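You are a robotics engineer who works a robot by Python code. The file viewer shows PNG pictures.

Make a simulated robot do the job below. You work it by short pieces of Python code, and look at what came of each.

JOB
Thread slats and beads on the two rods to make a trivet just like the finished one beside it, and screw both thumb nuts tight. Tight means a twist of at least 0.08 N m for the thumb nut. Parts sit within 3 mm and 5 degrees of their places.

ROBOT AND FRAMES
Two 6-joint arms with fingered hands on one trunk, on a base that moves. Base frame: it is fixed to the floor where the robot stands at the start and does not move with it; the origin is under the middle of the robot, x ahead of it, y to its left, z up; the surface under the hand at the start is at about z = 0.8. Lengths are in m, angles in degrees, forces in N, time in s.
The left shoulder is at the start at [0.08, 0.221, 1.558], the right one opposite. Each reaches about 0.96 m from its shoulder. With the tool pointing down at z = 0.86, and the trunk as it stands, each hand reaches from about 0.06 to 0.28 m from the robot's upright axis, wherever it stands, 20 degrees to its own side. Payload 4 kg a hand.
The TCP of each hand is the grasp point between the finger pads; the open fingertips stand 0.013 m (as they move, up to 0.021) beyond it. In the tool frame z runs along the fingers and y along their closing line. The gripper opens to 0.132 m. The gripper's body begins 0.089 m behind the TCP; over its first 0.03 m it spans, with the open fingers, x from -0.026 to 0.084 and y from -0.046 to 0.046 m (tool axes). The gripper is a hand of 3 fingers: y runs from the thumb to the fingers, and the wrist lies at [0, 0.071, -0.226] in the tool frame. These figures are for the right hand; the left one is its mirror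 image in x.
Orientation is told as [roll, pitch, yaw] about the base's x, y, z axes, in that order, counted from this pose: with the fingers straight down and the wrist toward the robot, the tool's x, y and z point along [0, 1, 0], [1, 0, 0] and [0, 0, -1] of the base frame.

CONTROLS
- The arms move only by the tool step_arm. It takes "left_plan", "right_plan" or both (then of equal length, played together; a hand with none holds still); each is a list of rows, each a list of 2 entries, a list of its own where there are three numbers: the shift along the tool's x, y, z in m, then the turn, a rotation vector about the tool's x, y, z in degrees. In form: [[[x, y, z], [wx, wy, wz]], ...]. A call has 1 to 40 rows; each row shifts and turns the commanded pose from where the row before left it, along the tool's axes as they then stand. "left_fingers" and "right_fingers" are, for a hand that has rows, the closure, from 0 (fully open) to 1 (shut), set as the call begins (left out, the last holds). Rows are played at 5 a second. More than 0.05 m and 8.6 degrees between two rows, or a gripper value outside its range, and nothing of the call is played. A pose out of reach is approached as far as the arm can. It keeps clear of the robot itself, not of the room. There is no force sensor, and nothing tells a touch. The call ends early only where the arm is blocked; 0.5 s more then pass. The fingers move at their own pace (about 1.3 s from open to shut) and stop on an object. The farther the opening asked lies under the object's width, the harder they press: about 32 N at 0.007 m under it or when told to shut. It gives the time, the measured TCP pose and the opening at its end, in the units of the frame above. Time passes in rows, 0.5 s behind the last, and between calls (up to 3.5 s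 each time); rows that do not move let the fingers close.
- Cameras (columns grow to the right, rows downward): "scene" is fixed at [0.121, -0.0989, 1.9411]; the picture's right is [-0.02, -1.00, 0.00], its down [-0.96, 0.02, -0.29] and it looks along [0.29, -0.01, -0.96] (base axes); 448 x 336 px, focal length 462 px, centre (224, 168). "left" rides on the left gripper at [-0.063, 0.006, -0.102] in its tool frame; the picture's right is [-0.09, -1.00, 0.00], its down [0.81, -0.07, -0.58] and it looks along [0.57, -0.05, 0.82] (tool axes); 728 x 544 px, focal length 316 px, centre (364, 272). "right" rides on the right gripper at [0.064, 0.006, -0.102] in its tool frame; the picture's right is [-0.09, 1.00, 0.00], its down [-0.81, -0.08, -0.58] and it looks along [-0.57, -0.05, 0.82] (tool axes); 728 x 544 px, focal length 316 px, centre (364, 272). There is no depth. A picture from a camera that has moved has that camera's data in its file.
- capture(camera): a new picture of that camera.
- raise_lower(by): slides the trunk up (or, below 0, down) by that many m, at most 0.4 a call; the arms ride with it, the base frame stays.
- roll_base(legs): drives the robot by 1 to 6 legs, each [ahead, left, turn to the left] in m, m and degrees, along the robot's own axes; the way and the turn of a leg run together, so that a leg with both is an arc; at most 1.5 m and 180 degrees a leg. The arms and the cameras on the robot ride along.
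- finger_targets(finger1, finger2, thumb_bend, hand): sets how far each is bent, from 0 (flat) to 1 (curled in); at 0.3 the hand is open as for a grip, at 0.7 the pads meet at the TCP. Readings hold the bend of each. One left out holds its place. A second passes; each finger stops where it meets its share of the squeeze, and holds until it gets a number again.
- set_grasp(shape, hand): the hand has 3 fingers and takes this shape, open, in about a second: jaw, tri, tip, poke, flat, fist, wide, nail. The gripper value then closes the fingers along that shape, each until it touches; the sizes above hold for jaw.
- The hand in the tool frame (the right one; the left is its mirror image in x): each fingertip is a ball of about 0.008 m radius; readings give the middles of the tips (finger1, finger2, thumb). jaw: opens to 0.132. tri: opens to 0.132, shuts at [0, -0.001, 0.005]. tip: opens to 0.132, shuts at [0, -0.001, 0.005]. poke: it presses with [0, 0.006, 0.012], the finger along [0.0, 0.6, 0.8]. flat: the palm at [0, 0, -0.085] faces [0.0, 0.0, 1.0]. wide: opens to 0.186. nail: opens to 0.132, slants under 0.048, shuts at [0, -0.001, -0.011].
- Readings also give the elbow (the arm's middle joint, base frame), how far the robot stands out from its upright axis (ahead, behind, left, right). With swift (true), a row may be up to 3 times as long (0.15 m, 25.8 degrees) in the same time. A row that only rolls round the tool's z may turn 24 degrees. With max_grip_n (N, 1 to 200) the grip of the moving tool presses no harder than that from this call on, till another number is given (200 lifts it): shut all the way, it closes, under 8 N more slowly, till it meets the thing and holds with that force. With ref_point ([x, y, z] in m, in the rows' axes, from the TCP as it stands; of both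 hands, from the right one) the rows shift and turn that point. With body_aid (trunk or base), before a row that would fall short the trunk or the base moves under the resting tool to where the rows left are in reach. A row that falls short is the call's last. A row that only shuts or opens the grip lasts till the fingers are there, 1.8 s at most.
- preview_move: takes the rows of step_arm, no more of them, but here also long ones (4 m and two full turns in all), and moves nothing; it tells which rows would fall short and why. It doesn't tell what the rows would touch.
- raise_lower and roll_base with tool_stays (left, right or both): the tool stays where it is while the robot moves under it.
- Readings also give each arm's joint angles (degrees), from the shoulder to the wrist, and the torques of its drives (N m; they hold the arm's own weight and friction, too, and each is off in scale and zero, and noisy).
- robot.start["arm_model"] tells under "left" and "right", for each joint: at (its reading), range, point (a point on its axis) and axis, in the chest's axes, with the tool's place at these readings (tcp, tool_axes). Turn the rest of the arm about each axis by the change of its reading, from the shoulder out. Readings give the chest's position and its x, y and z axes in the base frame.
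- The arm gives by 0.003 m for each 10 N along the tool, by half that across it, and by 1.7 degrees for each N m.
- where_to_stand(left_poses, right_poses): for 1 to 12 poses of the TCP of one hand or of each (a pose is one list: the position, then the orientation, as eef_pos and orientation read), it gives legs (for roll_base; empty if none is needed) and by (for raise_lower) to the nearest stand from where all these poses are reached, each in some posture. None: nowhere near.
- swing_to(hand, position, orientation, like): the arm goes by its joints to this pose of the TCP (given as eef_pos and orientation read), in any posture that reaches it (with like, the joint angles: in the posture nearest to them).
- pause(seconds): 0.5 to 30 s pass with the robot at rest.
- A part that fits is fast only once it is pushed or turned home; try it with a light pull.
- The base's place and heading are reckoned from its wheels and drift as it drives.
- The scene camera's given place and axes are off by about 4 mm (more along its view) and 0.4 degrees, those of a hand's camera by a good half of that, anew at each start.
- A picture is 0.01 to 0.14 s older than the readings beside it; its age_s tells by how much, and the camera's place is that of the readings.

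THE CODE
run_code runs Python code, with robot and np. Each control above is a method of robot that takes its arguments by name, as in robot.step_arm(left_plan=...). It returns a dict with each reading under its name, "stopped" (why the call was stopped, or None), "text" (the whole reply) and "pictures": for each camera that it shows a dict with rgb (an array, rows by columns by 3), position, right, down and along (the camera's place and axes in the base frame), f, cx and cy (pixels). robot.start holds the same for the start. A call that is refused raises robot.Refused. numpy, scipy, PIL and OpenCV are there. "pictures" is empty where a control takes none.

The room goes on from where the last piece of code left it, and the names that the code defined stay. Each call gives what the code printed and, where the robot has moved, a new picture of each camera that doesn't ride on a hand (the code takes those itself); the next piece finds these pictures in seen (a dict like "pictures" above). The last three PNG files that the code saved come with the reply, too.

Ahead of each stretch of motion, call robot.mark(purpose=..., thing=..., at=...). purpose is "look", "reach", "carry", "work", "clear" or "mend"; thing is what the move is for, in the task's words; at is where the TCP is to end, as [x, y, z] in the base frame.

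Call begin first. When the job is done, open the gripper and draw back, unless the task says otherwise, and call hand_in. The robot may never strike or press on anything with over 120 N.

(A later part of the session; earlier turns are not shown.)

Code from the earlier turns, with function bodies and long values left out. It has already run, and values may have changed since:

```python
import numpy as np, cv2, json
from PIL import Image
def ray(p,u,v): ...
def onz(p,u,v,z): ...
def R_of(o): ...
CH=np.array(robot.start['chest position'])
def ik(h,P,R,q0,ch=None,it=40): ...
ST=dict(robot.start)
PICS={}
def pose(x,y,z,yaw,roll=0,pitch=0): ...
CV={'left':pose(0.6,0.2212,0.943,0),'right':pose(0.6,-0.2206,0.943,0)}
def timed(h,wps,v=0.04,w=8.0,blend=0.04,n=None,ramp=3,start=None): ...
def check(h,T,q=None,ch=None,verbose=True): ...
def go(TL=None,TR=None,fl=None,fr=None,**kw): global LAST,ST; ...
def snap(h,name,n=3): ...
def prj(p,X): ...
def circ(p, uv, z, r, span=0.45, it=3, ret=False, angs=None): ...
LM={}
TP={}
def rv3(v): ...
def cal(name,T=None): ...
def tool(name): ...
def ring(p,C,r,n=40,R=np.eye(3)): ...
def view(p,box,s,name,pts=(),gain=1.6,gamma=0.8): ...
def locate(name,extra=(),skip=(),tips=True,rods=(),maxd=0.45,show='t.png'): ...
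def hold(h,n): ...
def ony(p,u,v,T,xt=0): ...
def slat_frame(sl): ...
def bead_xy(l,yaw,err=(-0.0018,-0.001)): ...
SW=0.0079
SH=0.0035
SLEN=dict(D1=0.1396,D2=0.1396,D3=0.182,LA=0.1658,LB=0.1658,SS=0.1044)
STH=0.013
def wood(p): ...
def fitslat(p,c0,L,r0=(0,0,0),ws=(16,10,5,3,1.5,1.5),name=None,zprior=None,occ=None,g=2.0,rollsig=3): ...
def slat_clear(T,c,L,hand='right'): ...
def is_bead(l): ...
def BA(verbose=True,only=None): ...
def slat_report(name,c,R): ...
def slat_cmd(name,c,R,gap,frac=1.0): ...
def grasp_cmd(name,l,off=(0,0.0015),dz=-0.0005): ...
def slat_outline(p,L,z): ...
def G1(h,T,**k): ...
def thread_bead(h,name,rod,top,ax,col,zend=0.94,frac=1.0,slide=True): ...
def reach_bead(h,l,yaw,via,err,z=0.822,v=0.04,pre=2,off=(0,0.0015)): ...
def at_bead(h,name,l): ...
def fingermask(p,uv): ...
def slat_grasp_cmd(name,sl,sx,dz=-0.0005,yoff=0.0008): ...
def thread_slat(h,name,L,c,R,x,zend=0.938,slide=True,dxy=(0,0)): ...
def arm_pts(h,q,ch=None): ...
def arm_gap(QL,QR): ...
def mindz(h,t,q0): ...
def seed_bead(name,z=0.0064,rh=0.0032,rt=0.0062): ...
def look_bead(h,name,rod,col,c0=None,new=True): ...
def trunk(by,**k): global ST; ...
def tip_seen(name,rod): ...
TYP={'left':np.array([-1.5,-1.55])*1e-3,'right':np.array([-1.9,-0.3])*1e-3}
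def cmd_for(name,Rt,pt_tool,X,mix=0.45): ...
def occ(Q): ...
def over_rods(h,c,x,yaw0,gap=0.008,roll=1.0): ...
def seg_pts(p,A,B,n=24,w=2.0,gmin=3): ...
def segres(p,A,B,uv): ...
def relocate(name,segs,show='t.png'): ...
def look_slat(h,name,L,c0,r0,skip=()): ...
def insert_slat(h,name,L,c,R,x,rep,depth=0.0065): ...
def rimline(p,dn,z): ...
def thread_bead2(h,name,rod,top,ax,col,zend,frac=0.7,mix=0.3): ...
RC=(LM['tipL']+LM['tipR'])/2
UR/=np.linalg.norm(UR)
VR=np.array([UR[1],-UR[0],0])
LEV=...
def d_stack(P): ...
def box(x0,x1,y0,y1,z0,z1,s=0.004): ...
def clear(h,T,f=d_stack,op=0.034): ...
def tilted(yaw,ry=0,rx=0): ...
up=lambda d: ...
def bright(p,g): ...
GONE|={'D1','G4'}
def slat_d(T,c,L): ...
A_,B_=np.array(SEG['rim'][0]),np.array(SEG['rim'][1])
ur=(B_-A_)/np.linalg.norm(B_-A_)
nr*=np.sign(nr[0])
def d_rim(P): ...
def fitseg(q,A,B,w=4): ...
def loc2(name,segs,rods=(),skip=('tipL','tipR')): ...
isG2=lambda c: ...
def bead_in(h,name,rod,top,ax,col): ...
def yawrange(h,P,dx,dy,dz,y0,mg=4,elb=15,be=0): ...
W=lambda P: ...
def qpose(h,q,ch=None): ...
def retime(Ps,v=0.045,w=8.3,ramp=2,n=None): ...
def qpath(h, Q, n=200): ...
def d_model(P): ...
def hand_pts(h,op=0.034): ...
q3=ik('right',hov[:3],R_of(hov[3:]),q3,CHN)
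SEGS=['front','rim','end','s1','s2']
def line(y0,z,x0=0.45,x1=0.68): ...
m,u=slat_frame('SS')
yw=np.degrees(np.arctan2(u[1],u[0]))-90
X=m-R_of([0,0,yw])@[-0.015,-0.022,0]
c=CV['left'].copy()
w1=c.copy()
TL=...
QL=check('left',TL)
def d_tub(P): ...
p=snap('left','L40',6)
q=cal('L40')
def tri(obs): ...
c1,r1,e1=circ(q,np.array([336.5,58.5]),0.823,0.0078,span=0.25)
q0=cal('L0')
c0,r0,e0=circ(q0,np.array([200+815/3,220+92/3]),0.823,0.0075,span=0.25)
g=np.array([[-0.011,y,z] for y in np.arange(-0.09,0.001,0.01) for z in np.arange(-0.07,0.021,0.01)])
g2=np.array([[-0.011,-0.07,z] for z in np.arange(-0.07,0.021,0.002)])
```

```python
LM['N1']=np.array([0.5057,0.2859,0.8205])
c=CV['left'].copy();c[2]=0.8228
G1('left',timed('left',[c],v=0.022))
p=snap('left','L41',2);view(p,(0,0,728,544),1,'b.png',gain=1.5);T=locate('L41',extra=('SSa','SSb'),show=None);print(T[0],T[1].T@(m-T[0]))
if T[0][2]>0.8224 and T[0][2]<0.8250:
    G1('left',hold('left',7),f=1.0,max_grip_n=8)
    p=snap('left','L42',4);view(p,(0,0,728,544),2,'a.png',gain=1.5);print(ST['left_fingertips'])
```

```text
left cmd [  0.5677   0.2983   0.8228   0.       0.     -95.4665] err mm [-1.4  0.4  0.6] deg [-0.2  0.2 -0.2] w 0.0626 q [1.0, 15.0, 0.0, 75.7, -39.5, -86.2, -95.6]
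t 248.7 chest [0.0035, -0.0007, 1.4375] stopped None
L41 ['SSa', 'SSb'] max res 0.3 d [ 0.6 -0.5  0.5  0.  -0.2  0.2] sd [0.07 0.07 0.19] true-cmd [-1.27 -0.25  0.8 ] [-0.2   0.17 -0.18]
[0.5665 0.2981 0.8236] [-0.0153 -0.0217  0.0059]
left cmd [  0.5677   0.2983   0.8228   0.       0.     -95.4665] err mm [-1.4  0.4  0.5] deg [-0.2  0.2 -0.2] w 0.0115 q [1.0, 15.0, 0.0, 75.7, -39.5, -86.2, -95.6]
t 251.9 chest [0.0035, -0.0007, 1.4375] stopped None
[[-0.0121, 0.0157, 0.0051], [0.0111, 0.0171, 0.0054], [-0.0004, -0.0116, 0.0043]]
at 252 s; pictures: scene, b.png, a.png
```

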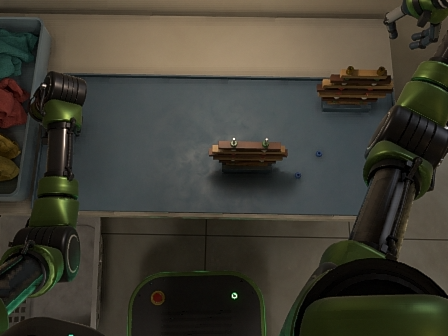

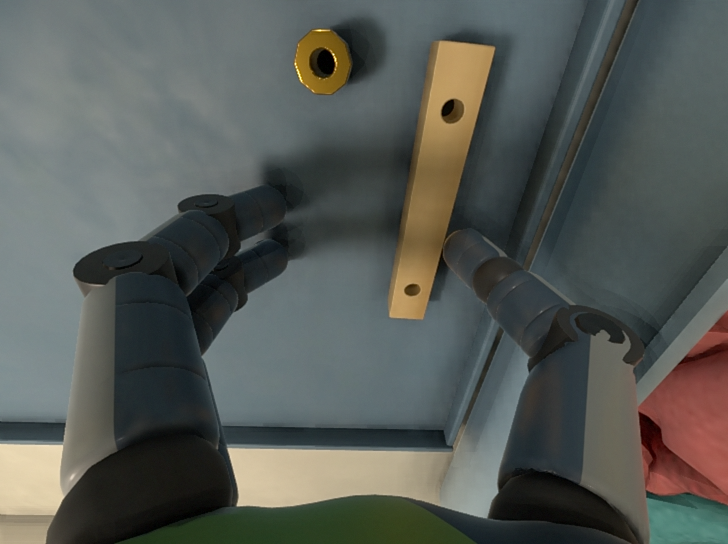

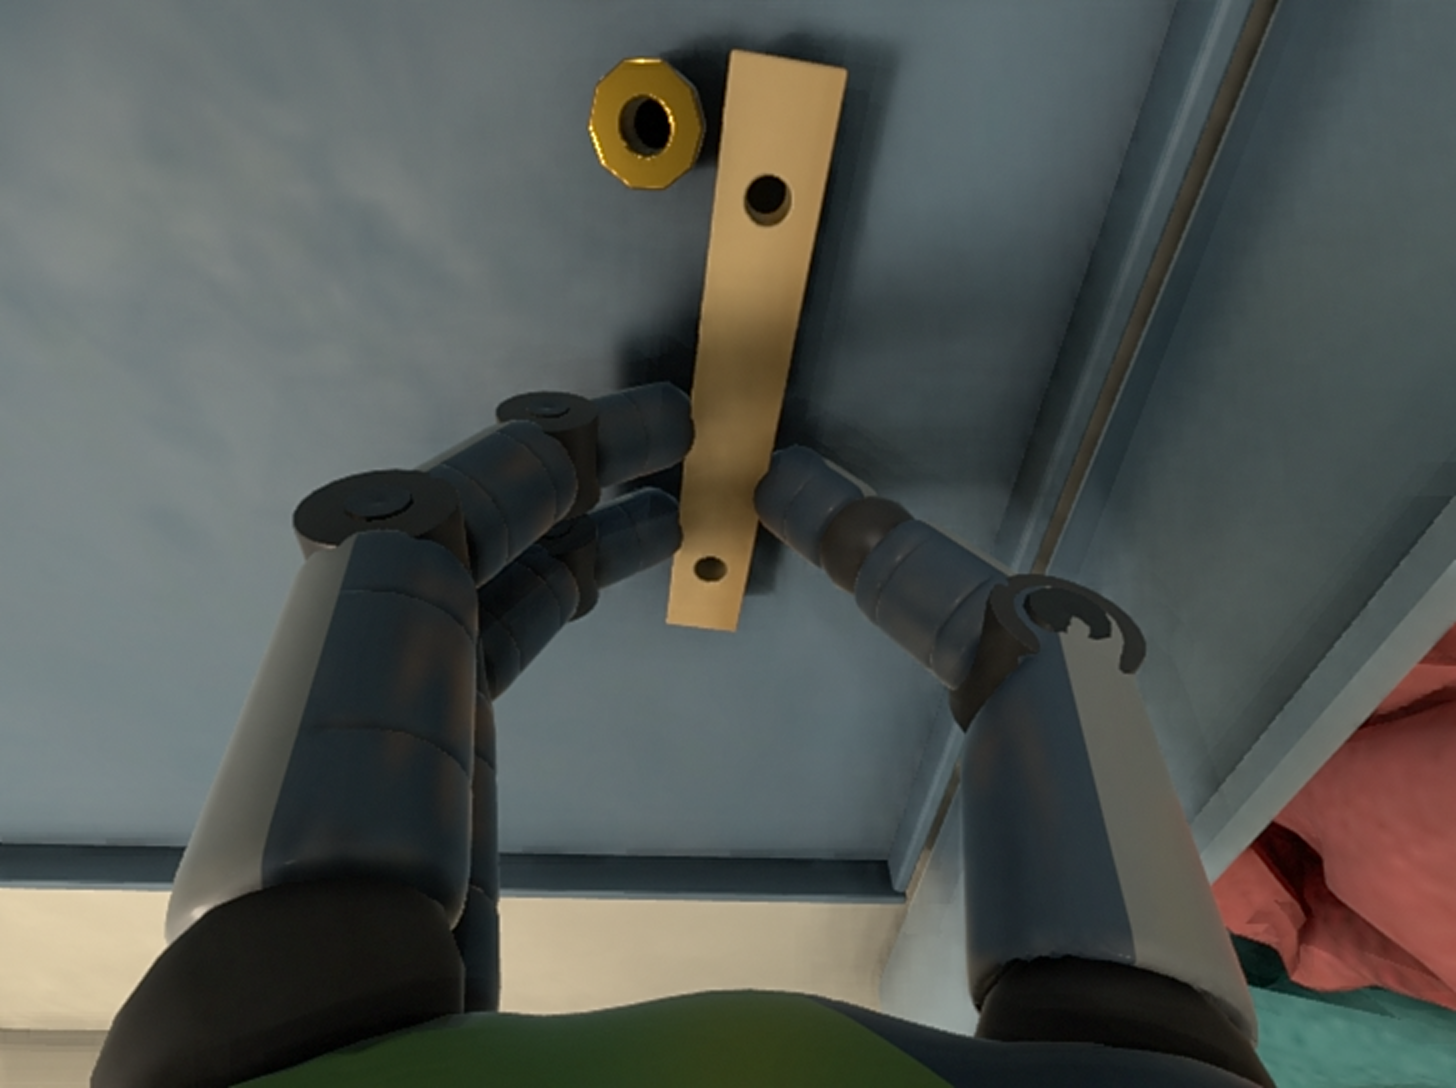

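```python
GONE.add('SS')
cS,RS,xS=fitslat(tool('L42'),np.array([-0.0145,0.002,0.006]),SLEN['SS'],r0=(0,0,2),name='a.png')
w=over_rods('left',cS,xS,-182,gap=0.008,roll=0.0);w[:2]+=TYP['left']-[-0.002,-0.0004];print(w)
c=CV['left'].copy();w1=c.copy();w1[2]=0.875;w1[1]+=0.001
TL=timed('left',[w1,pose(0.54,0.15,1.0,-130),pose(0.485,-0.10,1.048,-170),np.r_[w[:2],1.043,w[3:]],w],v=0.04,w=8,blend=[0.02,0.08,0.04,0.015])
QL=check('left',TL);print(clear('left',TL,op=0.01));print(slat_d(TL,cS,0.1044).round(0));print(TL[:5].round(4))
```

```text
centre [-16.19   1.46   5.74] rot [1.86 0.16 2.74] holes [[18.77, 3.14, 5.67], [-51.15, -0.21, 5.81]] med 0.64 n [40 26 72]
[   0.4655   -0.1781    1.0224   -0.2056   -1.8587 -179.672 ]
left 18 rows; min margin 14.2 at 9 [ -28.   14.    0.  110.  -36. -101. -131.] end [ -51.   26.    0.   93.  -29.  -93. -137.]
[287.  296.1 297.7 283.1 265.  242.5 218.4 194.7 168.4 138.5 107.8  82.2  59.9  38.6  35.4  37.8  23.9  13.3]
[375. 372. 359. 330. 298. 266. 234. 203. 169. 135. 103.  76.  53.  35.  31.  30.  19.   8.]
[[   0.5677    0.2985    0.8339    0.        0.      -95.4665]
 [   0.5677    0.2989    0.8561    0.        0.      -95.4692]
 [   0.5653    0.2864    0.8857    0.        0.      -98.4595]
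 [   0.5599    0.257     0.9105    0.        0.     -105.2615]
 [   0.5544    0.2275    0.9351    0.        0.     -112.0769]]
at 252 s; pictures: a.png
```

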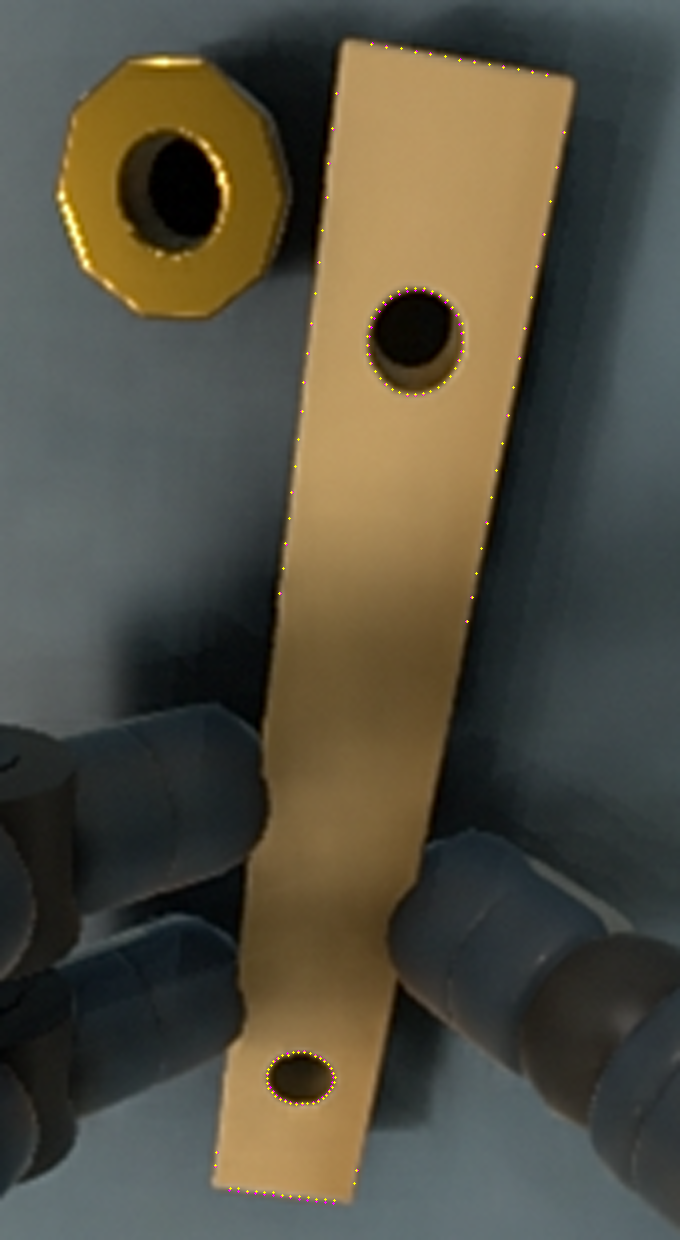

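```python
w[4]=-1.2;w[0]-=0.0002
w1=c.copy();w1[2]=0.875;w1[1]+=0.008
TL=timed('left',[w1,pose(0.54,0.15,1.0,-130),pose(0.485,-0.10,1.048,-170),np.r_[w[:2],1.043,w[3:]],w],v=0.038,w=8,blend=[0.02,0.08,0.04,0.015],ramp=4)
QL=check('left',TL)
robot.mark(purpose='carry',thing='short light slat',at=[0.464,-0.178,0.991])
go(TL,None)
p=snap('left','L43',4);T=loc2('L43',SEGS,skip=('tipL','tipR','B1','B2'))
cS,RS,xS=fitslat(tool('L43'),cS,SLEN['SS'],r0=xS[3:],name='a.png');rep=slat_report('L43',cS,RS)
view(p,(0,0,728,544),1,'c.png',gain=1.3)
uv=prj(cal('L43'),LM['tipL']).astype(int)
view(p,(uv[0]-30,uv[1]-30,uv[0]+30,uv[1]+30),12,'b.png',[ring(cal('L43'),LM['tipL'],0.00187),ring(tool('L43'),cS+RS@[-0.035,0,STH],SH,R=RS)],gain=1.3)
```

```text
left 20 rows; min margin 14.2 at 10 [ -27.   14.    0.  110.  -36. -101. -131.] end [ -51.   25.    0.   94.  -29.  -92. -137.]
left cmd [   0.4653   -0.1781    1.0224   -0.2056   -1.2    -179.672 ] err mm [-1.3 -0.6  1.3] deg [-0.1 -0.  -0.1] w 0.0116 q [-51.7, 24.8, 0.0, 95.3, -29.7, -93.1, -137.0]
t 256.5 chest [0.0044, -0.0021, 1.4362] stopped None
L43 []  d [0. 0. 0. 0. 0. 0.] sd [0.5 0.5 0.5] true-cmd [-1.5  -1.07  1.44] [-0.06  0.02 -0.1 ]
L43 relocated {'front': (10, 0.05), 'rim': (16, -0.03)} sd [0.41 0.5  0.26] true-cmd [-1.71 -1.06  0.79] [-0.07  0.08 -0.1 ]
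L43 relocated {'front': (10, 0.05), 'rim': (16, -0.04)} sd [0.41 0.5  0.26] true-cmd [-1.72 -1.06  0.78] [-0.07  0.08 -0.1 ]
L43 relocated {'front': (10, 0.05), 'rim': (16, -0.04)} sd [0.41 0.5  0.26] true-cmd [-1.72 -1.06  0.78] [-0.07  0.08 -0.1 ]
centre [-16.     1.25   5.98] rot [2.69 0.38 2.48] holes [[18.97, 2.77, 5.78], [-50.97, -0.27, 6.18]] med 0.58 n [40 26 72]
tipR [ 0.79 -0.95  8.62] tipL [ 0.59 -0.89  8.37] normal [ 0.024 -0.005 -1.   ]
at 257 s; pictures: scene, a.png, c.png, b.png
```

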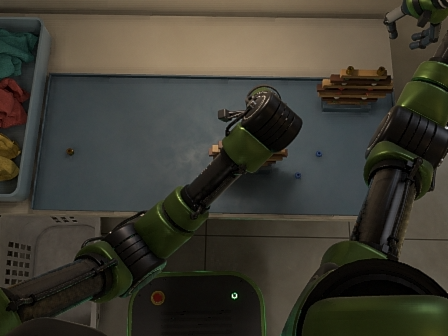

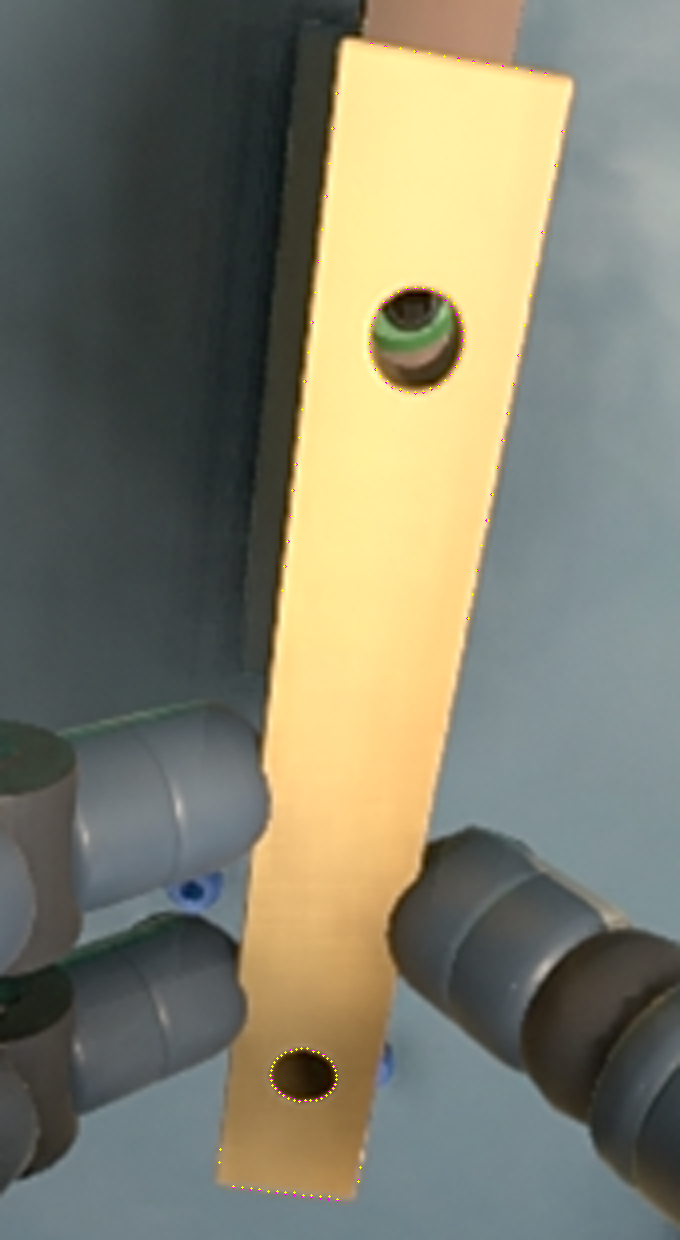

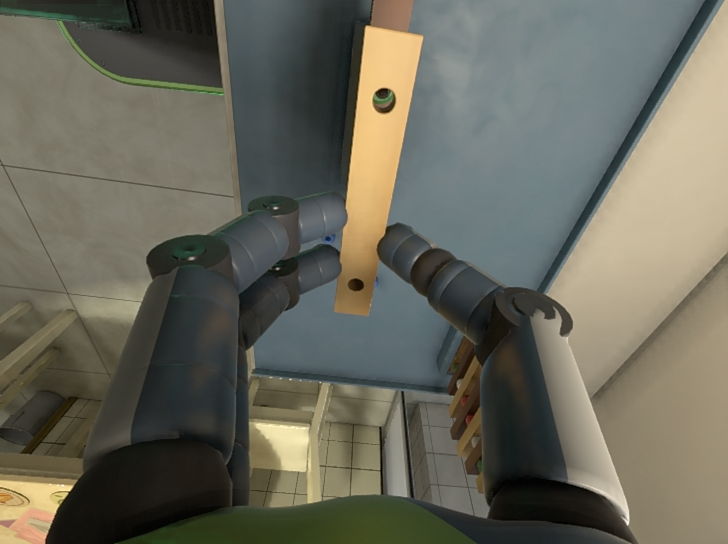

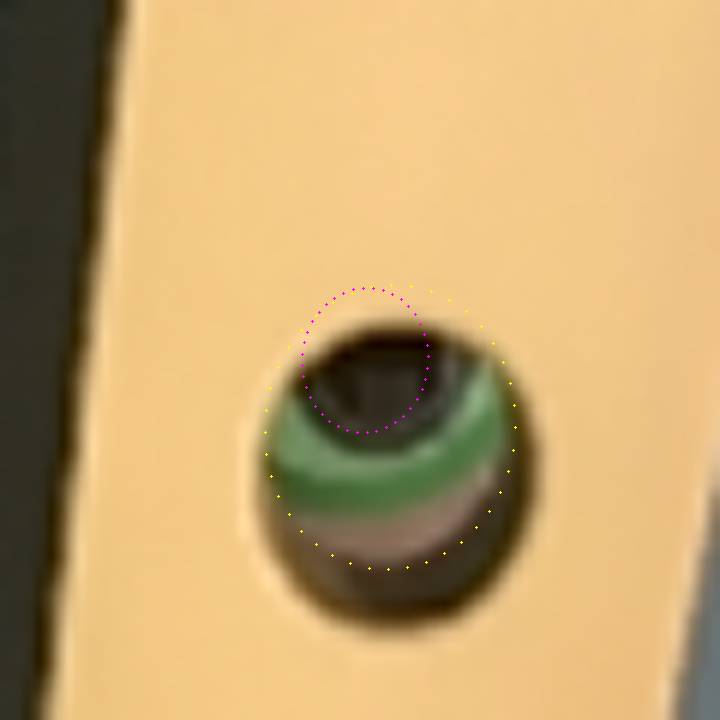

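```python
TP['L43']=(TP['L43'][0]+[-0.00035,-0.0002,0],TP['L43'][1])
xm=xS.copy();xm[3]=2.0;Rm=rv3(np.radians(xm[3:]))
w=cmd_for('L43',(lambda T,u,z:np.c_[u,np.cross(z,u),z]@Rm.T)(None,-UR,np.array([0,0,-1.])),cS+Rm@[0,0,STH],RC+[0,0,0.003],0.15);print(w-CV['left'])
G1('left',timed('left',[w],v=0.003,w=1.5,ramp=1))
p=snap('left','L44',4);T=loc2('L44',SEGS,skip=('tipL','tipR','B1','B2'))
cS,RS,xS=fitslat(tool('L44'),cS,SLEN['SS'],r0=xS[3:],name='a.png');rep=slat_report('L44',cS,RS)
uv=prj(cal('L44'),LM['tipL']).astype(int)
view(p,(uv[0]-30,uv[1]-30,uv[0]+30,uv[1]+30),12,'b.png',[ring(cal('L44'),LM['tipL']-[0,0,0.0008],0.0026),ring(tool('L44'),cS+RS@[-0.035,0,STH],SH,R=RS)],gain=1.3)
```

```text
[-0.0001  0.0011 -0.0056 -0.2928 -0.7123 -0.1597]
left cmd [   0.4653   -0.1771    1.0168   -0.4984   -1.9123 -179.8317] err mm [-1.3 -0.3 -0.7] deg [ 0.1 -0.   0. ] w 0.0116 q [-51.6, 24.8, 0.0, 94.4, -29.6, -93.0, -136.9]
t 257.6 chest [0.0045, -0.0022, 1.4361] stopped None
L44 []  d [0. 0. 0. 0. 0. 0.] sd [0.5 0.5 0.5] true-cmd [-1.47 -0.93  0.12] [ 0.11 -0.09  0.1 ]
L44 relocated {'front': (11, -0.02), 'rim': (15, 0.06)} sd [0.37 0.5  0.24] true-cmd [-1.76 -0.92  0.71] [ 0.12 -0.08  0.1 ]
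L44 relocated {'front': (11, -0.01), 'rim': (15, 0.04)} sd [0.37 0.5  0.24] true-cmd [-1.76 -0.92  0.72] [ 0.12 -0.08  0.09]
L44 relocated {'front': (11, -0.01), 'rim': (15, 0.04)} sd [0.37 0.5  0.24] true-cmd [-1.76 -0.92  0.72] [ 0.12 -0.08  0.09]
centre [-16.01   1.27   5.97] rot [2.73 0.42 2.49] holes [[18.96, 2.79, 5.75], [-50.97, -0.26, 6.19]] med 0.58 n [40 26 72]
tipR [0.48 0.4  2.88] tipL [0.27 0.46 3.14] normal [ 0.015  0.003 -1.   ]
at 258 s; pictures: scene, a.png, b.png
```

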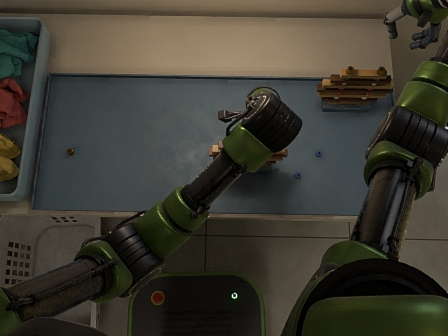

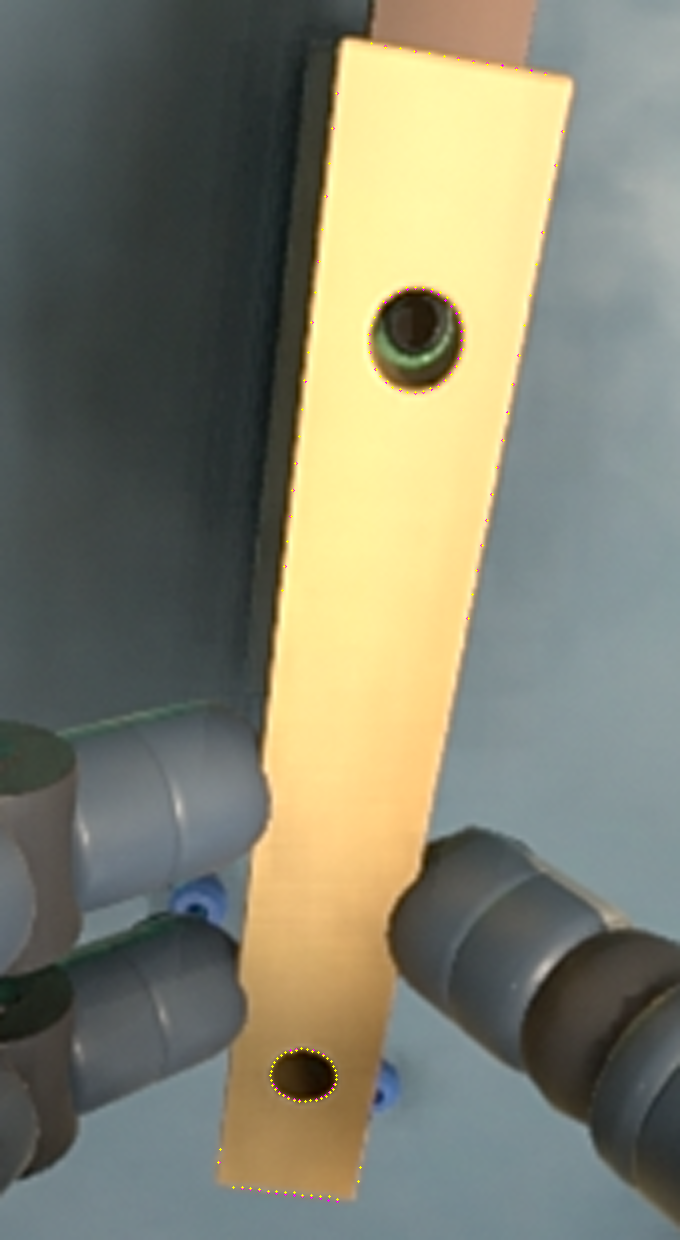

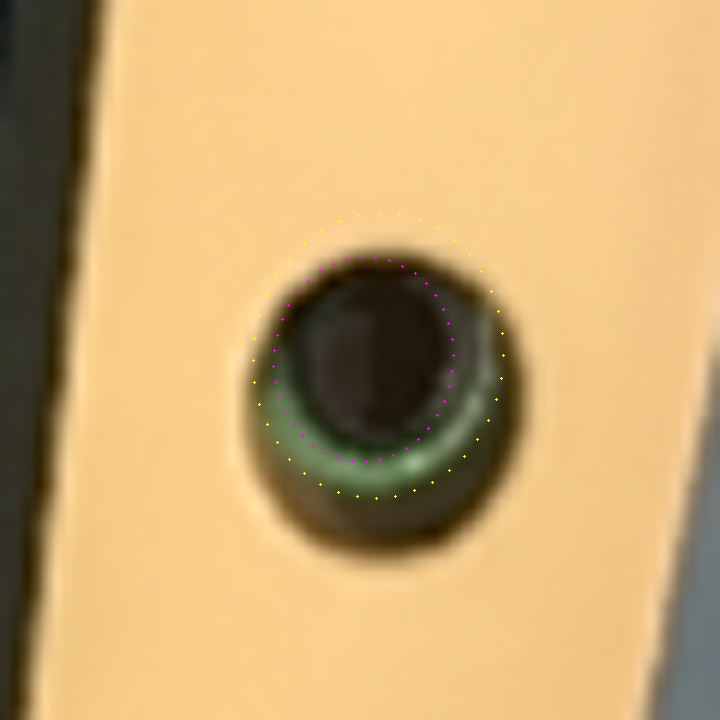

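```python
w2=CV['left'].copy();w2[2]-=0.0095;w2[1]-=0.0004
G1('left',timed('left',[w2],v=0.0025,ramp=1))
p=snap('left','L45',3);T=loc2('L45',SEGS,skip=('tipL','tipR','B1','B2'))
c2,R2,x2=fitslat(tool('L45'),cS,SLEN['SS'],r0=xS[3:]);rep=slat_report('L45',c2,R2)
if rep[:,2].max()<-4 and np.abs(x2[:3]-xS[:3]).max()<1.5 and np.abs(x2[4:]-xS[4:]).max()<2:
    c=CV['left'].copy();c[2]+=(-0.0228-rep[:,2].mean()*1e-3);G1('left',timed('left',[c],v=0.007,ramp=2))
    p=snap('left','L46',6);T=loc2('L46',SEGS,skip=('B1','B2'))
    c2,R2,x2=fitslat(tool('L46'),cS,SLEN['SS'],r0=xS[3:],name='a.png');rep=slat_report('L46',c2,R2)
    for r_ in('tipL','tipR'):tip_seen('L46',r_)
view(p,(0,0,728,544),1,'c.png',gain=1.3)
```

```text
left cmd [   0.4653   -0.1775    1.0073   -0.4984   -1.9123 -179.8317] err mm [-1.3 -0.1  0.9] deg [ 0.1 -0.   0. ] w 0.0116 q [-51.6, 24.3, 0.0, 93.5, -29.6, -91.8, -136.2]
t 258.9 chest [0.0044, -0.0021, 1.4362] stopped None
L45 []  d [0. 0. 0. 0. 0. 0.] sd [0.5 0.5 0.5] true-cmd [-1.58 -0.08  0.21] [ 0.17 -0.04  0.03]
L45 relocated {'front': (11, 0.0), 'rim': (15, 0.1)} sd [0.36 0.5  0.23] true-cmd [-1.47 -0.08  0.72] [ 0.16 -0.08  0.05]
L45 relocated {'front': (11, -0.02), 'rim': (15, 0.09)} sd [0.36 0.5  0.23] true-cmd [-1.46 -0.08  0.73] [ 0.16 -0.08  0.05]
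L45 relocated {'front': (11, -0.02), 'rim': (15, 0.09)} sd [0.36 0.5  0.23] true-cmd [-1.46 -0.08  0.73] [ 0.16 -0.08  0.05]
centre [-16.     1.26   5.97] rot [2.73 0.43 2.48] holes [[18.96, 2.78, 5.75], [-50.97, -0.26, 6.2]] med 0.53 n [40 26 72]
tipR [ 0.77  0.85 -6.63] tipL [ 0.6   0.91 -6.33] normal [ 0.016  0.003 -1.   ]
left cmd [   0.4653   -0.1775    0.991    -0.4984   -1.9123 -179.8317] err mm [-1.5 -0.8 -0.3] deg [ 0.  -0.2  0.1] w 0.0116 q [-51.6, 23.4, 0.0, 91.9, -29.5, -89.6, -135.1]
t 260.0 chest [0.0044, -0.0021, 1.4362] stopped None
L46 ['tipL'] max res 0.0 d [-0.  -0.1  0.   0.  -0.   0. ] sd [0.11 0.09 0.5 ] true-cmd [-1.87 -0.76  0.68] [ 0.07 -0.18  0.07]
L46 relocated {'front': (10, -0.03), 'rim': (13, 0.0)} sd [0.1  0.08 0.18] true-cmd [-1.87 -0.76  0.62] [ 0.09 -0.19  0.07]
L46 relocated {'front': (10, -0.03), 'rim': (13, 0.01)} sd [0.1  0.08 0.18] true-cmd [-1.87 -0.76  0.62] [ 0.09 -0.19  0.07]
L46 relocated {'front': (10, -0.03), 'rim': (13, 0.01)} sd [0.1  0.08 0.18] true-cmd [-1.87 -0.76  0.62] [ 0.09 -0.19  0.07]
centre [-15.98   1.28   5.99] rot [1.98 0.2  2.46] holes [[18.99, 2.79, 5.89], [-50.94, -0.23, 6.08]] med 0.74 n [40 26 72]
tipR [  0.24   0.18 -23.19] tipL [  0.01   0.24 -22.71] normal [ 0.004  0.006 -1.   ]
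tip pred [384.7505 106.5132] seen [384.7626 106.5014] 0.00202 0.02 [0.0029 0.0032]
tip pred [354.2558 300.0302] seen [353.6256 300.0159] 0.00195 0.06 [-0.252  -0.0222]
at 260 s; pictures: scene, a.png, c.png
```

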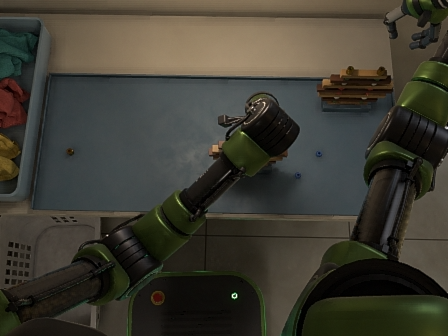

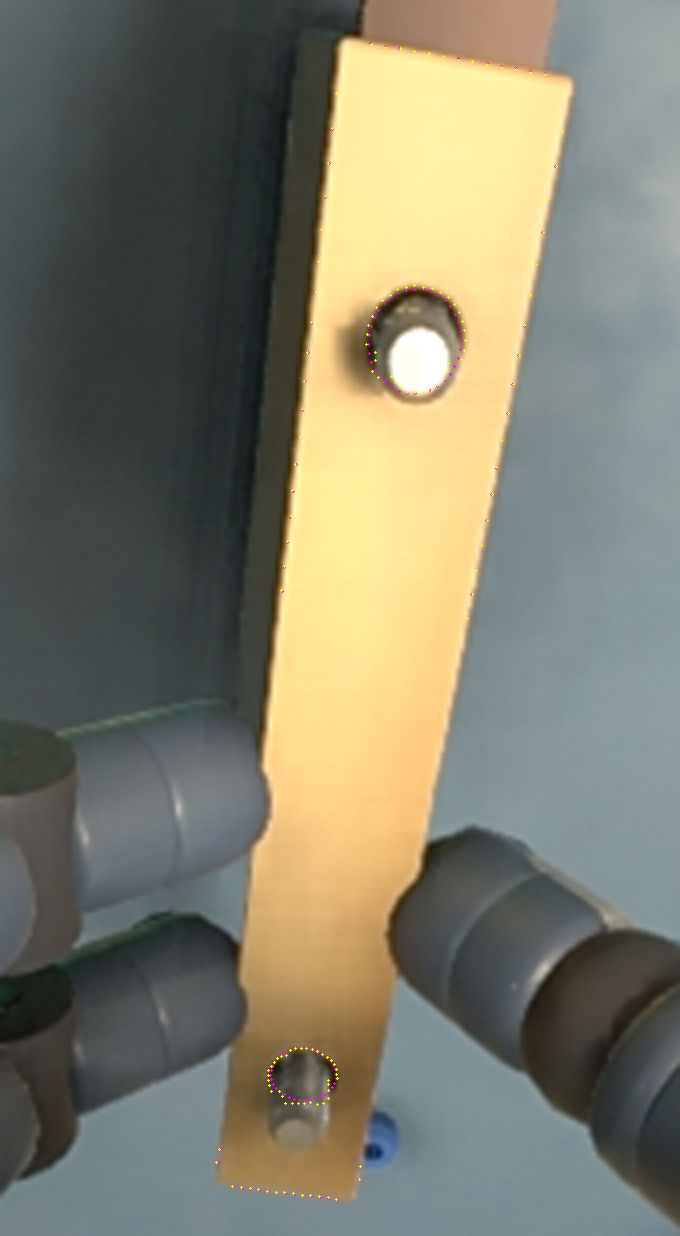

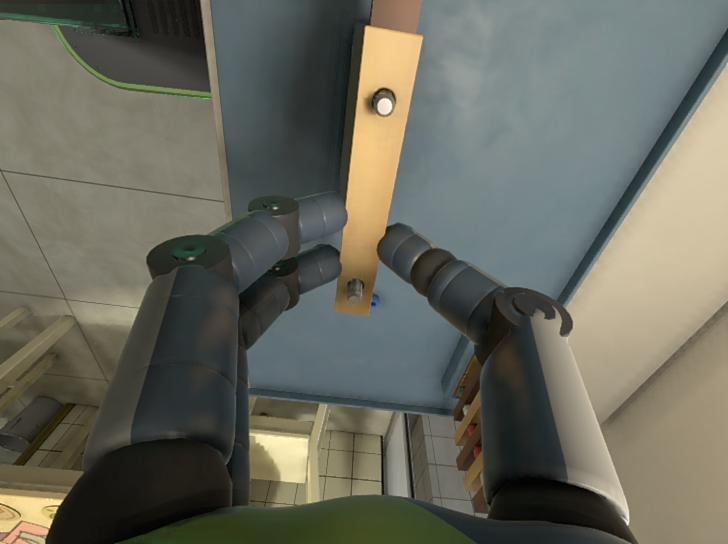

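```python
STACK=0.985;LEV.append((0.972,0.985,0.0522,SW))
ims=[]
for n_,rod in(('L29d','tipL'),('L36','tipR'),('R39d','tipR'),('L39','tipR'),('R31d','tipR')):
    q=cal(n_);uv=prj(q,LM[rod]-[0,0,0.006]).astype(int);tk=prj(q,np.array([LM[rod]-[0,0,z] for z in np.arange(0,0.0141,0.002)]))+[14,0]
    ims.append(view(PICS[n_],(uv[0]-16,uv[1]-30,uv[0]+18,uv[1]+30),12,None,[tk],gain=1.6))
Image.fromarray(np.hstack(ims)).save('a.png')
# nut geometry from three left pictures
for n_ in('L40','L41'):
    q=cal(n_)
    for z in(0.8198,0.8208):
        c1,r1,e1=circ(q,prj(q,LM['N1']),z,0.0077,span=0.2);c2,r2,e2=circ(q,c1,z,0.0034,span=0.3);print(n_,z,onz(q,*c1,z).round(4),round(r1*2e3,2),round(r2*2e3,2),e1,e2)
q=cal('R40');T=locate('R40',show=None);T=relocate('R40',['rim','front'],show=None);q=cal('R40')
c1,r1,e1=circ(q,np.array([368,135.]),0.8208,0.0077,span=0.25);LM['N2']=onz(q,*c1,0.8208);print(LM['N2'],r1,e1,'to rim centre line',(A_-LM['N2'])@nr)
view(PICS['R40'],(330,80,440,200),9,'b.png',[ring(q,LM['N2'],0.0077),prj(q,np.array([A_+ur*s for s in np.arange(0.45,0.62,0.003)]))],gain=1.5)
```

```text
L40 0.8198 [0.5059 0.2858 0.8198] 15.24 7.04 0.0840389317032157 0.045378331377287376
L40 0.8208 [0.5059 0.2859 0.8208] 15.15 7.0 0.08363270869321494 0.04528338135411248
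L41 0.8198 [0.506  0.2859 0.8198] 15.23 7.22 0.10975859376902716 0.041748838142636545
L41 0.8208 [0.506  0.286  0.8208] 15.09 7.15 0.10843687213433129 0.04137477433954913
R40 []  d [0. 0. 0. 0. 0. 0.] sd [0.5 0.5 0.5] true-cmd [-1.92 -1.83  1.15] [-0.05 -0.12 -0.1 ]
R40 relocated {'rim': (19, -0.1), 'front': (11, 0.12)} sd [0.62 0.5  0.55] true-cmd [-2.92 -1.81  0.77] [-0.09 -0.14 -0.03]
[ 0.6706 -0.5092  0.8208] 0.007516853988629322 0.18908812213487602 to rim centre line 0.019744532734648698
at 260 s; pictures: b.png
```

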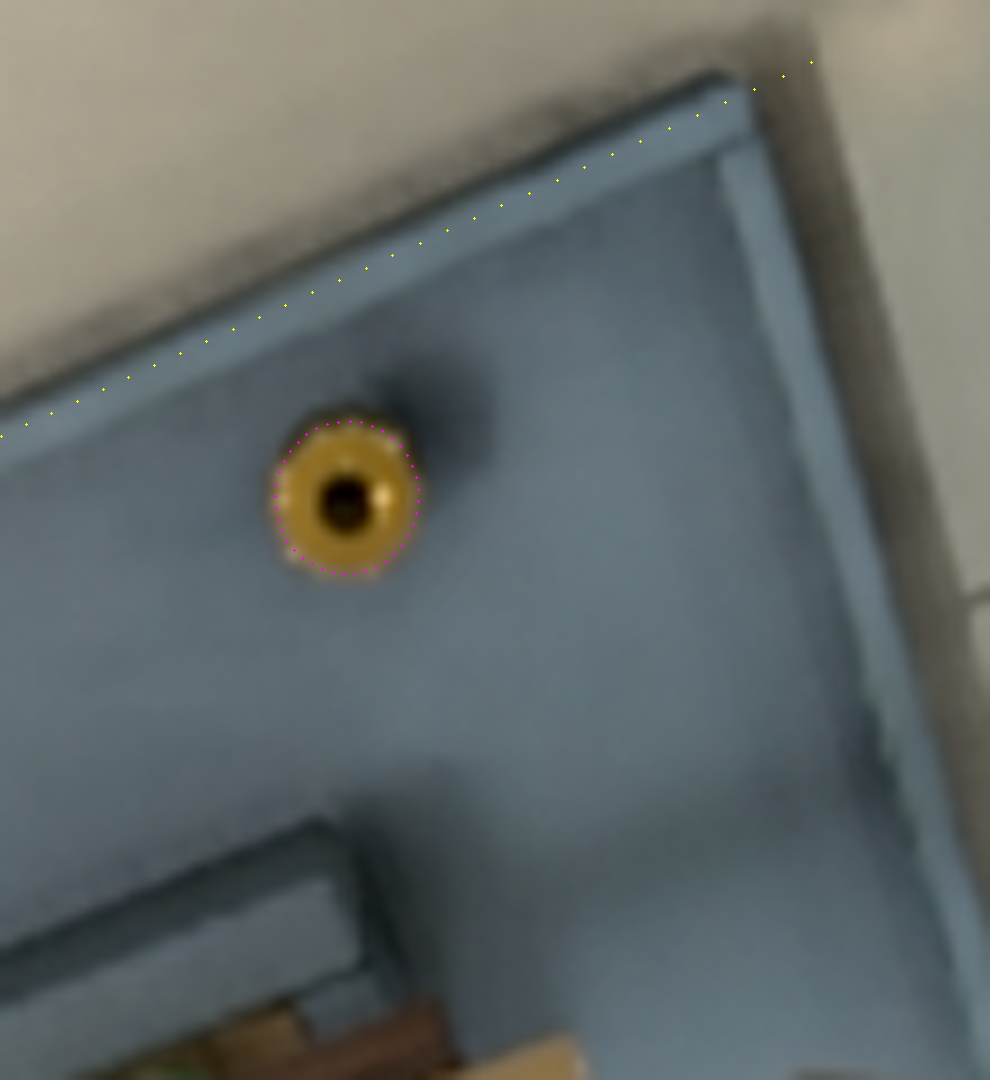

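```python
TP.pop('R40');q=cal('R40');c1,r1,e1=circ(q,np.array([368,135.]),0.8208,0.0077,span=0.25);N2=onz(q,*c1,0.8208);print(N2)
for uv in((330+500/9,80+255/9),(330+100/9,80+430/9),(330+700/9,80+165/9)): print('rim inner',((onz(q,*uv,0.8196)-N2)@nr*1e3).round(1))
for uv in((330+725/9,80+190/9),(330+830/9,80+600/9)): print('side rim',((onz(q,*uv,0.8196)-N2)@ur*1e3).round(1))
# model fit: nut top, slat corners
c3,r3,e3=circ(q,np.array([341.7,311.5]),1.001,0.0075,span=0.25);MN=onz(q,*c3,1.001);print('model nut',MN,r3,e3)
MC=MN*[1,1,0]+UR*0.035;print(MC,'N2 rel',((N2-MC)@VR,(N2-MC)@UR))
pts=[]
for z0,z1,hl,hw in LEV: pts+=[MC+UR*s*hl+VR*t*hw+[0,0,z] for s in(-1,1) for t in(-1,1) for z in(z0,z1)]
view(PICS['R40'],(210,160,430,340),5,'b.png',[prj(q,np.array(pts))],gain=1.5)
Image.fromarray(np.hstack(ims[:3])).save('c.png');Image.fromarray(np.hstack(ims[3:])).save('d.png')
```

```text
[ 0.6715 -0.509   0.8208]
rim inner 15.6
rim inner 16.3
rim inner 15.4
side rim 46.8
side rim 45.2
model nut [ 0.6197 -0.4642  1.001 ] 0.007243878230753998 0.12430471740436291
[ 0.6211 -0.4292  0.    ] N2 rel (np.float64(0.053635533078177595), np.float64(-0.07765443543846255))
at 260 s; pictures: b.png, c.png, d.png
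```

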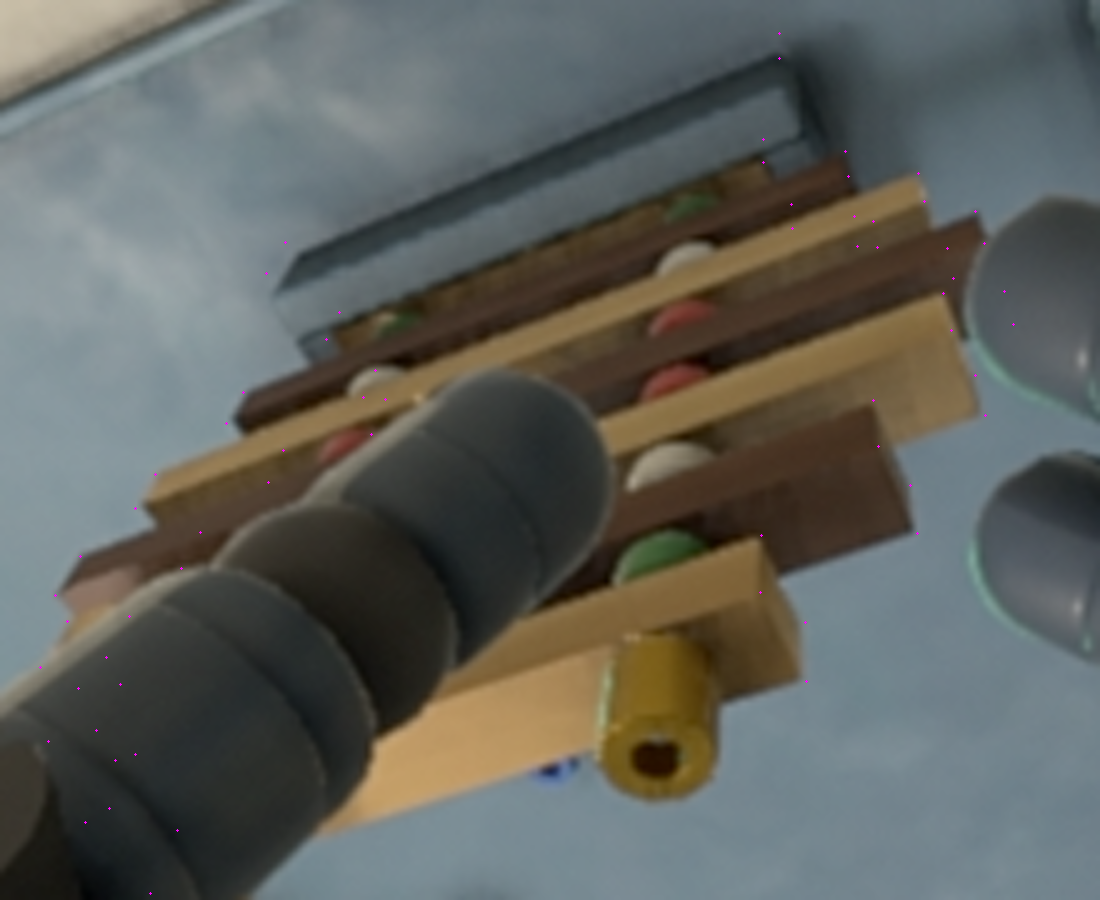

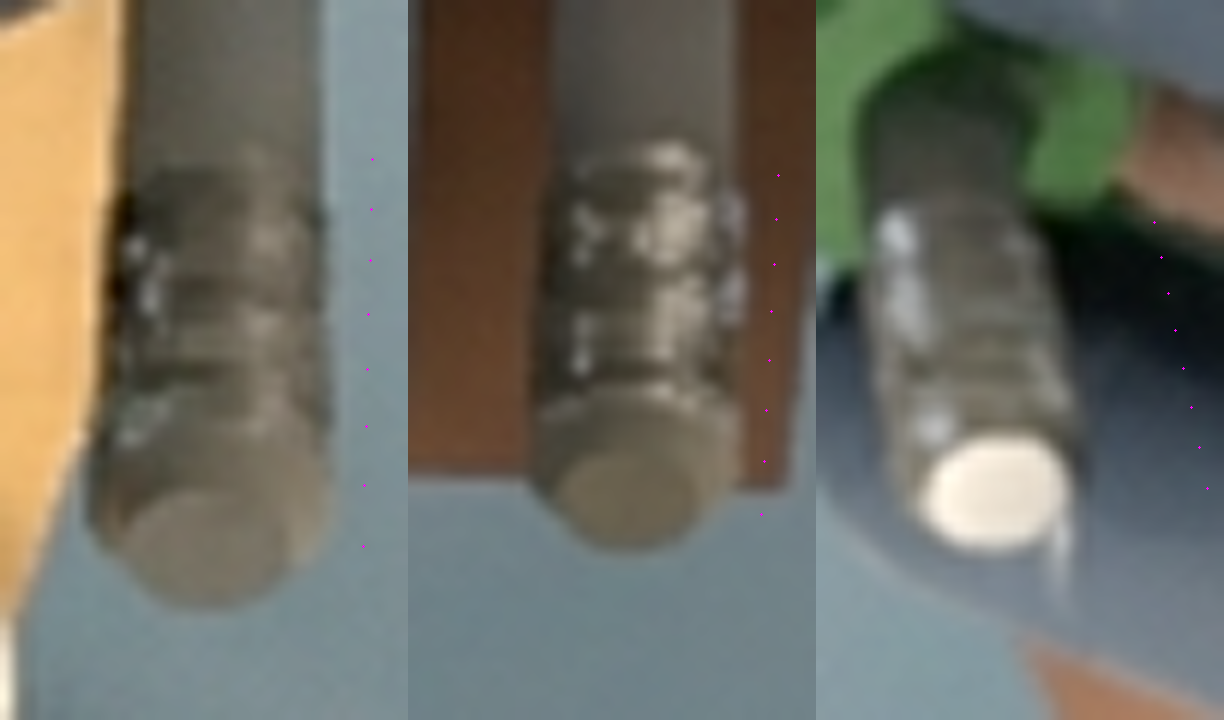

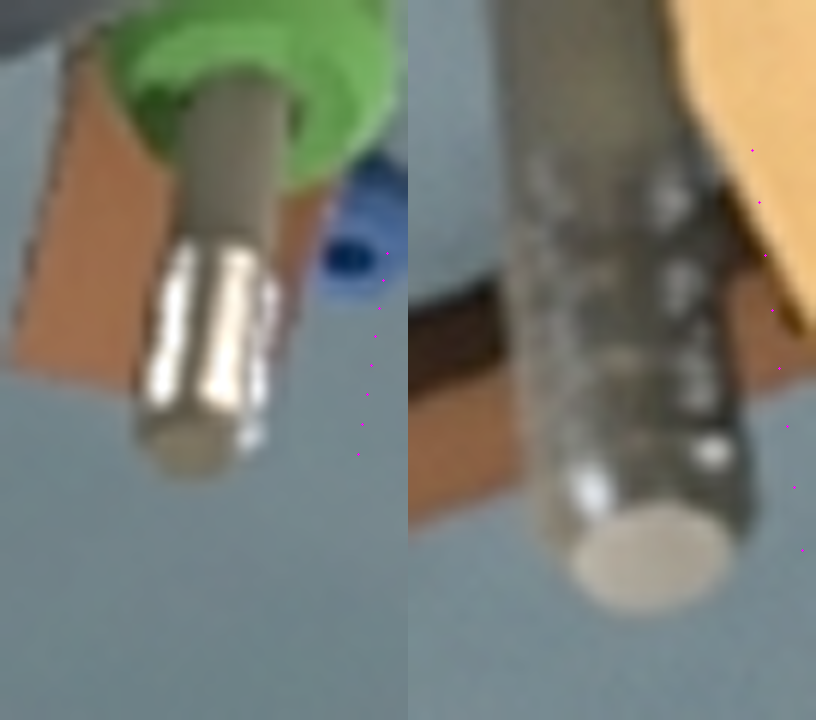

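```python
LM['N2']=np.array([0.6712,-0.5091,0.8208]);LM['N1']=np.array([0.5059,0.2859,0.8208])
def hand_pts(h,op=0.034,tipsonly=False):
    sg=1 if h=='right' else -1;P=[];r=[]
    for b in(box(-0.028,0.028,-0.046,0.046,-0.138,-0.089),box(0.028,0.084,-0.025,0.03,-0.135,-0.089,0.008)*[sg,1,1],box(-0.042,-0.028,-0.018,0.018,-0.132,-0.095)*[sg,1,1]):P.append(b);r.append(np.zeros(len(b)))
    kn=np.interp(op/2+0.008,[0.008,0.014,0.0255,0.04,0.075],[0.042,0.0455,0.052,0.056,0.0585])
    for x,s in((0.012,1),(-0.012,1),(0,-1)):
        W=np.array([[x,s*(op/2+0.008),0.005],[x,s*kn,-0.04],[x,s*0.033,-0.089]]);L=np.r_[np.linspace(W[0],W[1],15),np.linspace(W[1],W[2],15)];P.append(L);r.append(np.r_[np.linspace(0.0085,0.011,15),np.full(15,0.012)])
    L=np.linspace([0,0,-0.14],[0,0.071,-0.226],12);P.append(L);r.append(np.linspace(0.04,0.055,12))
    return np.concatenate(P),np.concatenate(r)
def d_rim2(P): return np.hypot(np.maximum(0,0.0158-(P-LM['N2'])@nr),np.maximum(0,P[:,2]-0.8196))
for yaw in(-110,-116,-122):
  for tl in(0,4,6):
    o=tilted(yaw,-tl);R=R_of(o);X=LM['N2']-[0,0,0.003]-R@[0.002,0.0012,0.0062];X[:2]-=TYP['right'];X[2]-=0.001;t=np.r_[X,o]
    qs=[ik('right',t[:3],R,q3,CH+[0,0,dz]) for dz in(-0.26,-0.28,-0.30)]
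    print(yaw,tl,t[:3].round(4),'model',clear('right',t,d_model,0.018),'rim open',clear('right',t,d_rim2,0.018),'shut',clear('right',t,d_rim2,0.004),[None if q is None else (round(q[3]),round(q[5])) for q in qs])
for yaw in(-120,-130,-140,-150):
    t=pose(0.5075,0.286,0.8232,yaw);print(yaw,clear('left',t,d_tub,0.029),ik('left',t[:3],R_of(t[3:]),np.array([0,10,0,110,-30,-90,-130.]),CH+[0,0,-0.28]).round(0),ik('left',t[:3]+[0,0,0.06],R_of(t[3:]),np.array([0,10,0,110,-30,-90,-130.]),CH+[0,0,-0.28]).round(0))
print(yawrange('left',[0.4633,-0.1274,1.012],0,0,0.029,-172,mg=3),yawrange('left',[0.4633,-0.1274,1.012],0,0,0.029,80,mg=3),yawrange('right',[0.4603,-0.1973,1.012],0,0,0.029,-120,mg=3))
```

```text
-110 0 [ 0.6716 -0.507   0.823 ] model [0.] rim open [2.5] shut [0.4] [(30, -94), (36, -97), (40, -100)]
-110 4 [ 0.672  -0.5071  0.8231] model [5.3] rim open [2.5] shut [0.3] [None, (13, -91), (27, -98)]
-110 6 [ 0.6723 -0.5072  0.8232] model [8.8] rim open [2.4] shut [0.3] [None, None, None]
-116 0 [ 0.6718 -0.5068  0.823 ] model [0.] rim open [1.2] shut [1.6] [(36, -92), (41, -95), (44, -98)]
-116 4 [ 0.6722 -0.507   0.8231] model [5.] rim open [1.] shut [1.6] [None, (28, -94), (34, -97)]
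-116 6 [ 0.6724 -0.5071  0.8232] model [8.4] rim open [0.8] shut [1.6] [None, None, (26, -95)]
-122 0 [ 0.672  -0.5067  0.823 ] model [0.] rim open [-0.7] shut [2.5] [(41, -90), (45, -93), (48, -96)]
-122 4 [ 0.6724 -0.507   0.8231] model [5.2] rim open [-0.9] shut [2.1] [(28, -89), (34, -92), (39, -95)]
-122 6 [ 0.6726 -0.5071  0.8232] model [8.3] rim open [-1.] shut [2.] [None, (26, -91), (33, -95)]
-120 [33.] [   1.    6.    0.  114.  -34.  -96. -132.] [   1.   11.    0.  120.  -35. -104. -137.]
-130 [37.7] [   2.    5.    0.  116.  -29.  -91. -140.] [   2.    9.    0.  122.  -29. -100. -145.]
-140 [42.6] [   3.    3.    0.  118.  -23.  -87. -149.] [   3.    8.    0.  123.  -23.  -97. -153.]
-150 [41.5] [   5.    2.    0.  119.  -16.  -84. -158.] [   5.    7.    0.  124.  -16.  -94. -161.]
[-212, -107] [20, 125] [-165, -75]
at 260 s; pictures: none, as the robot has not moved
```

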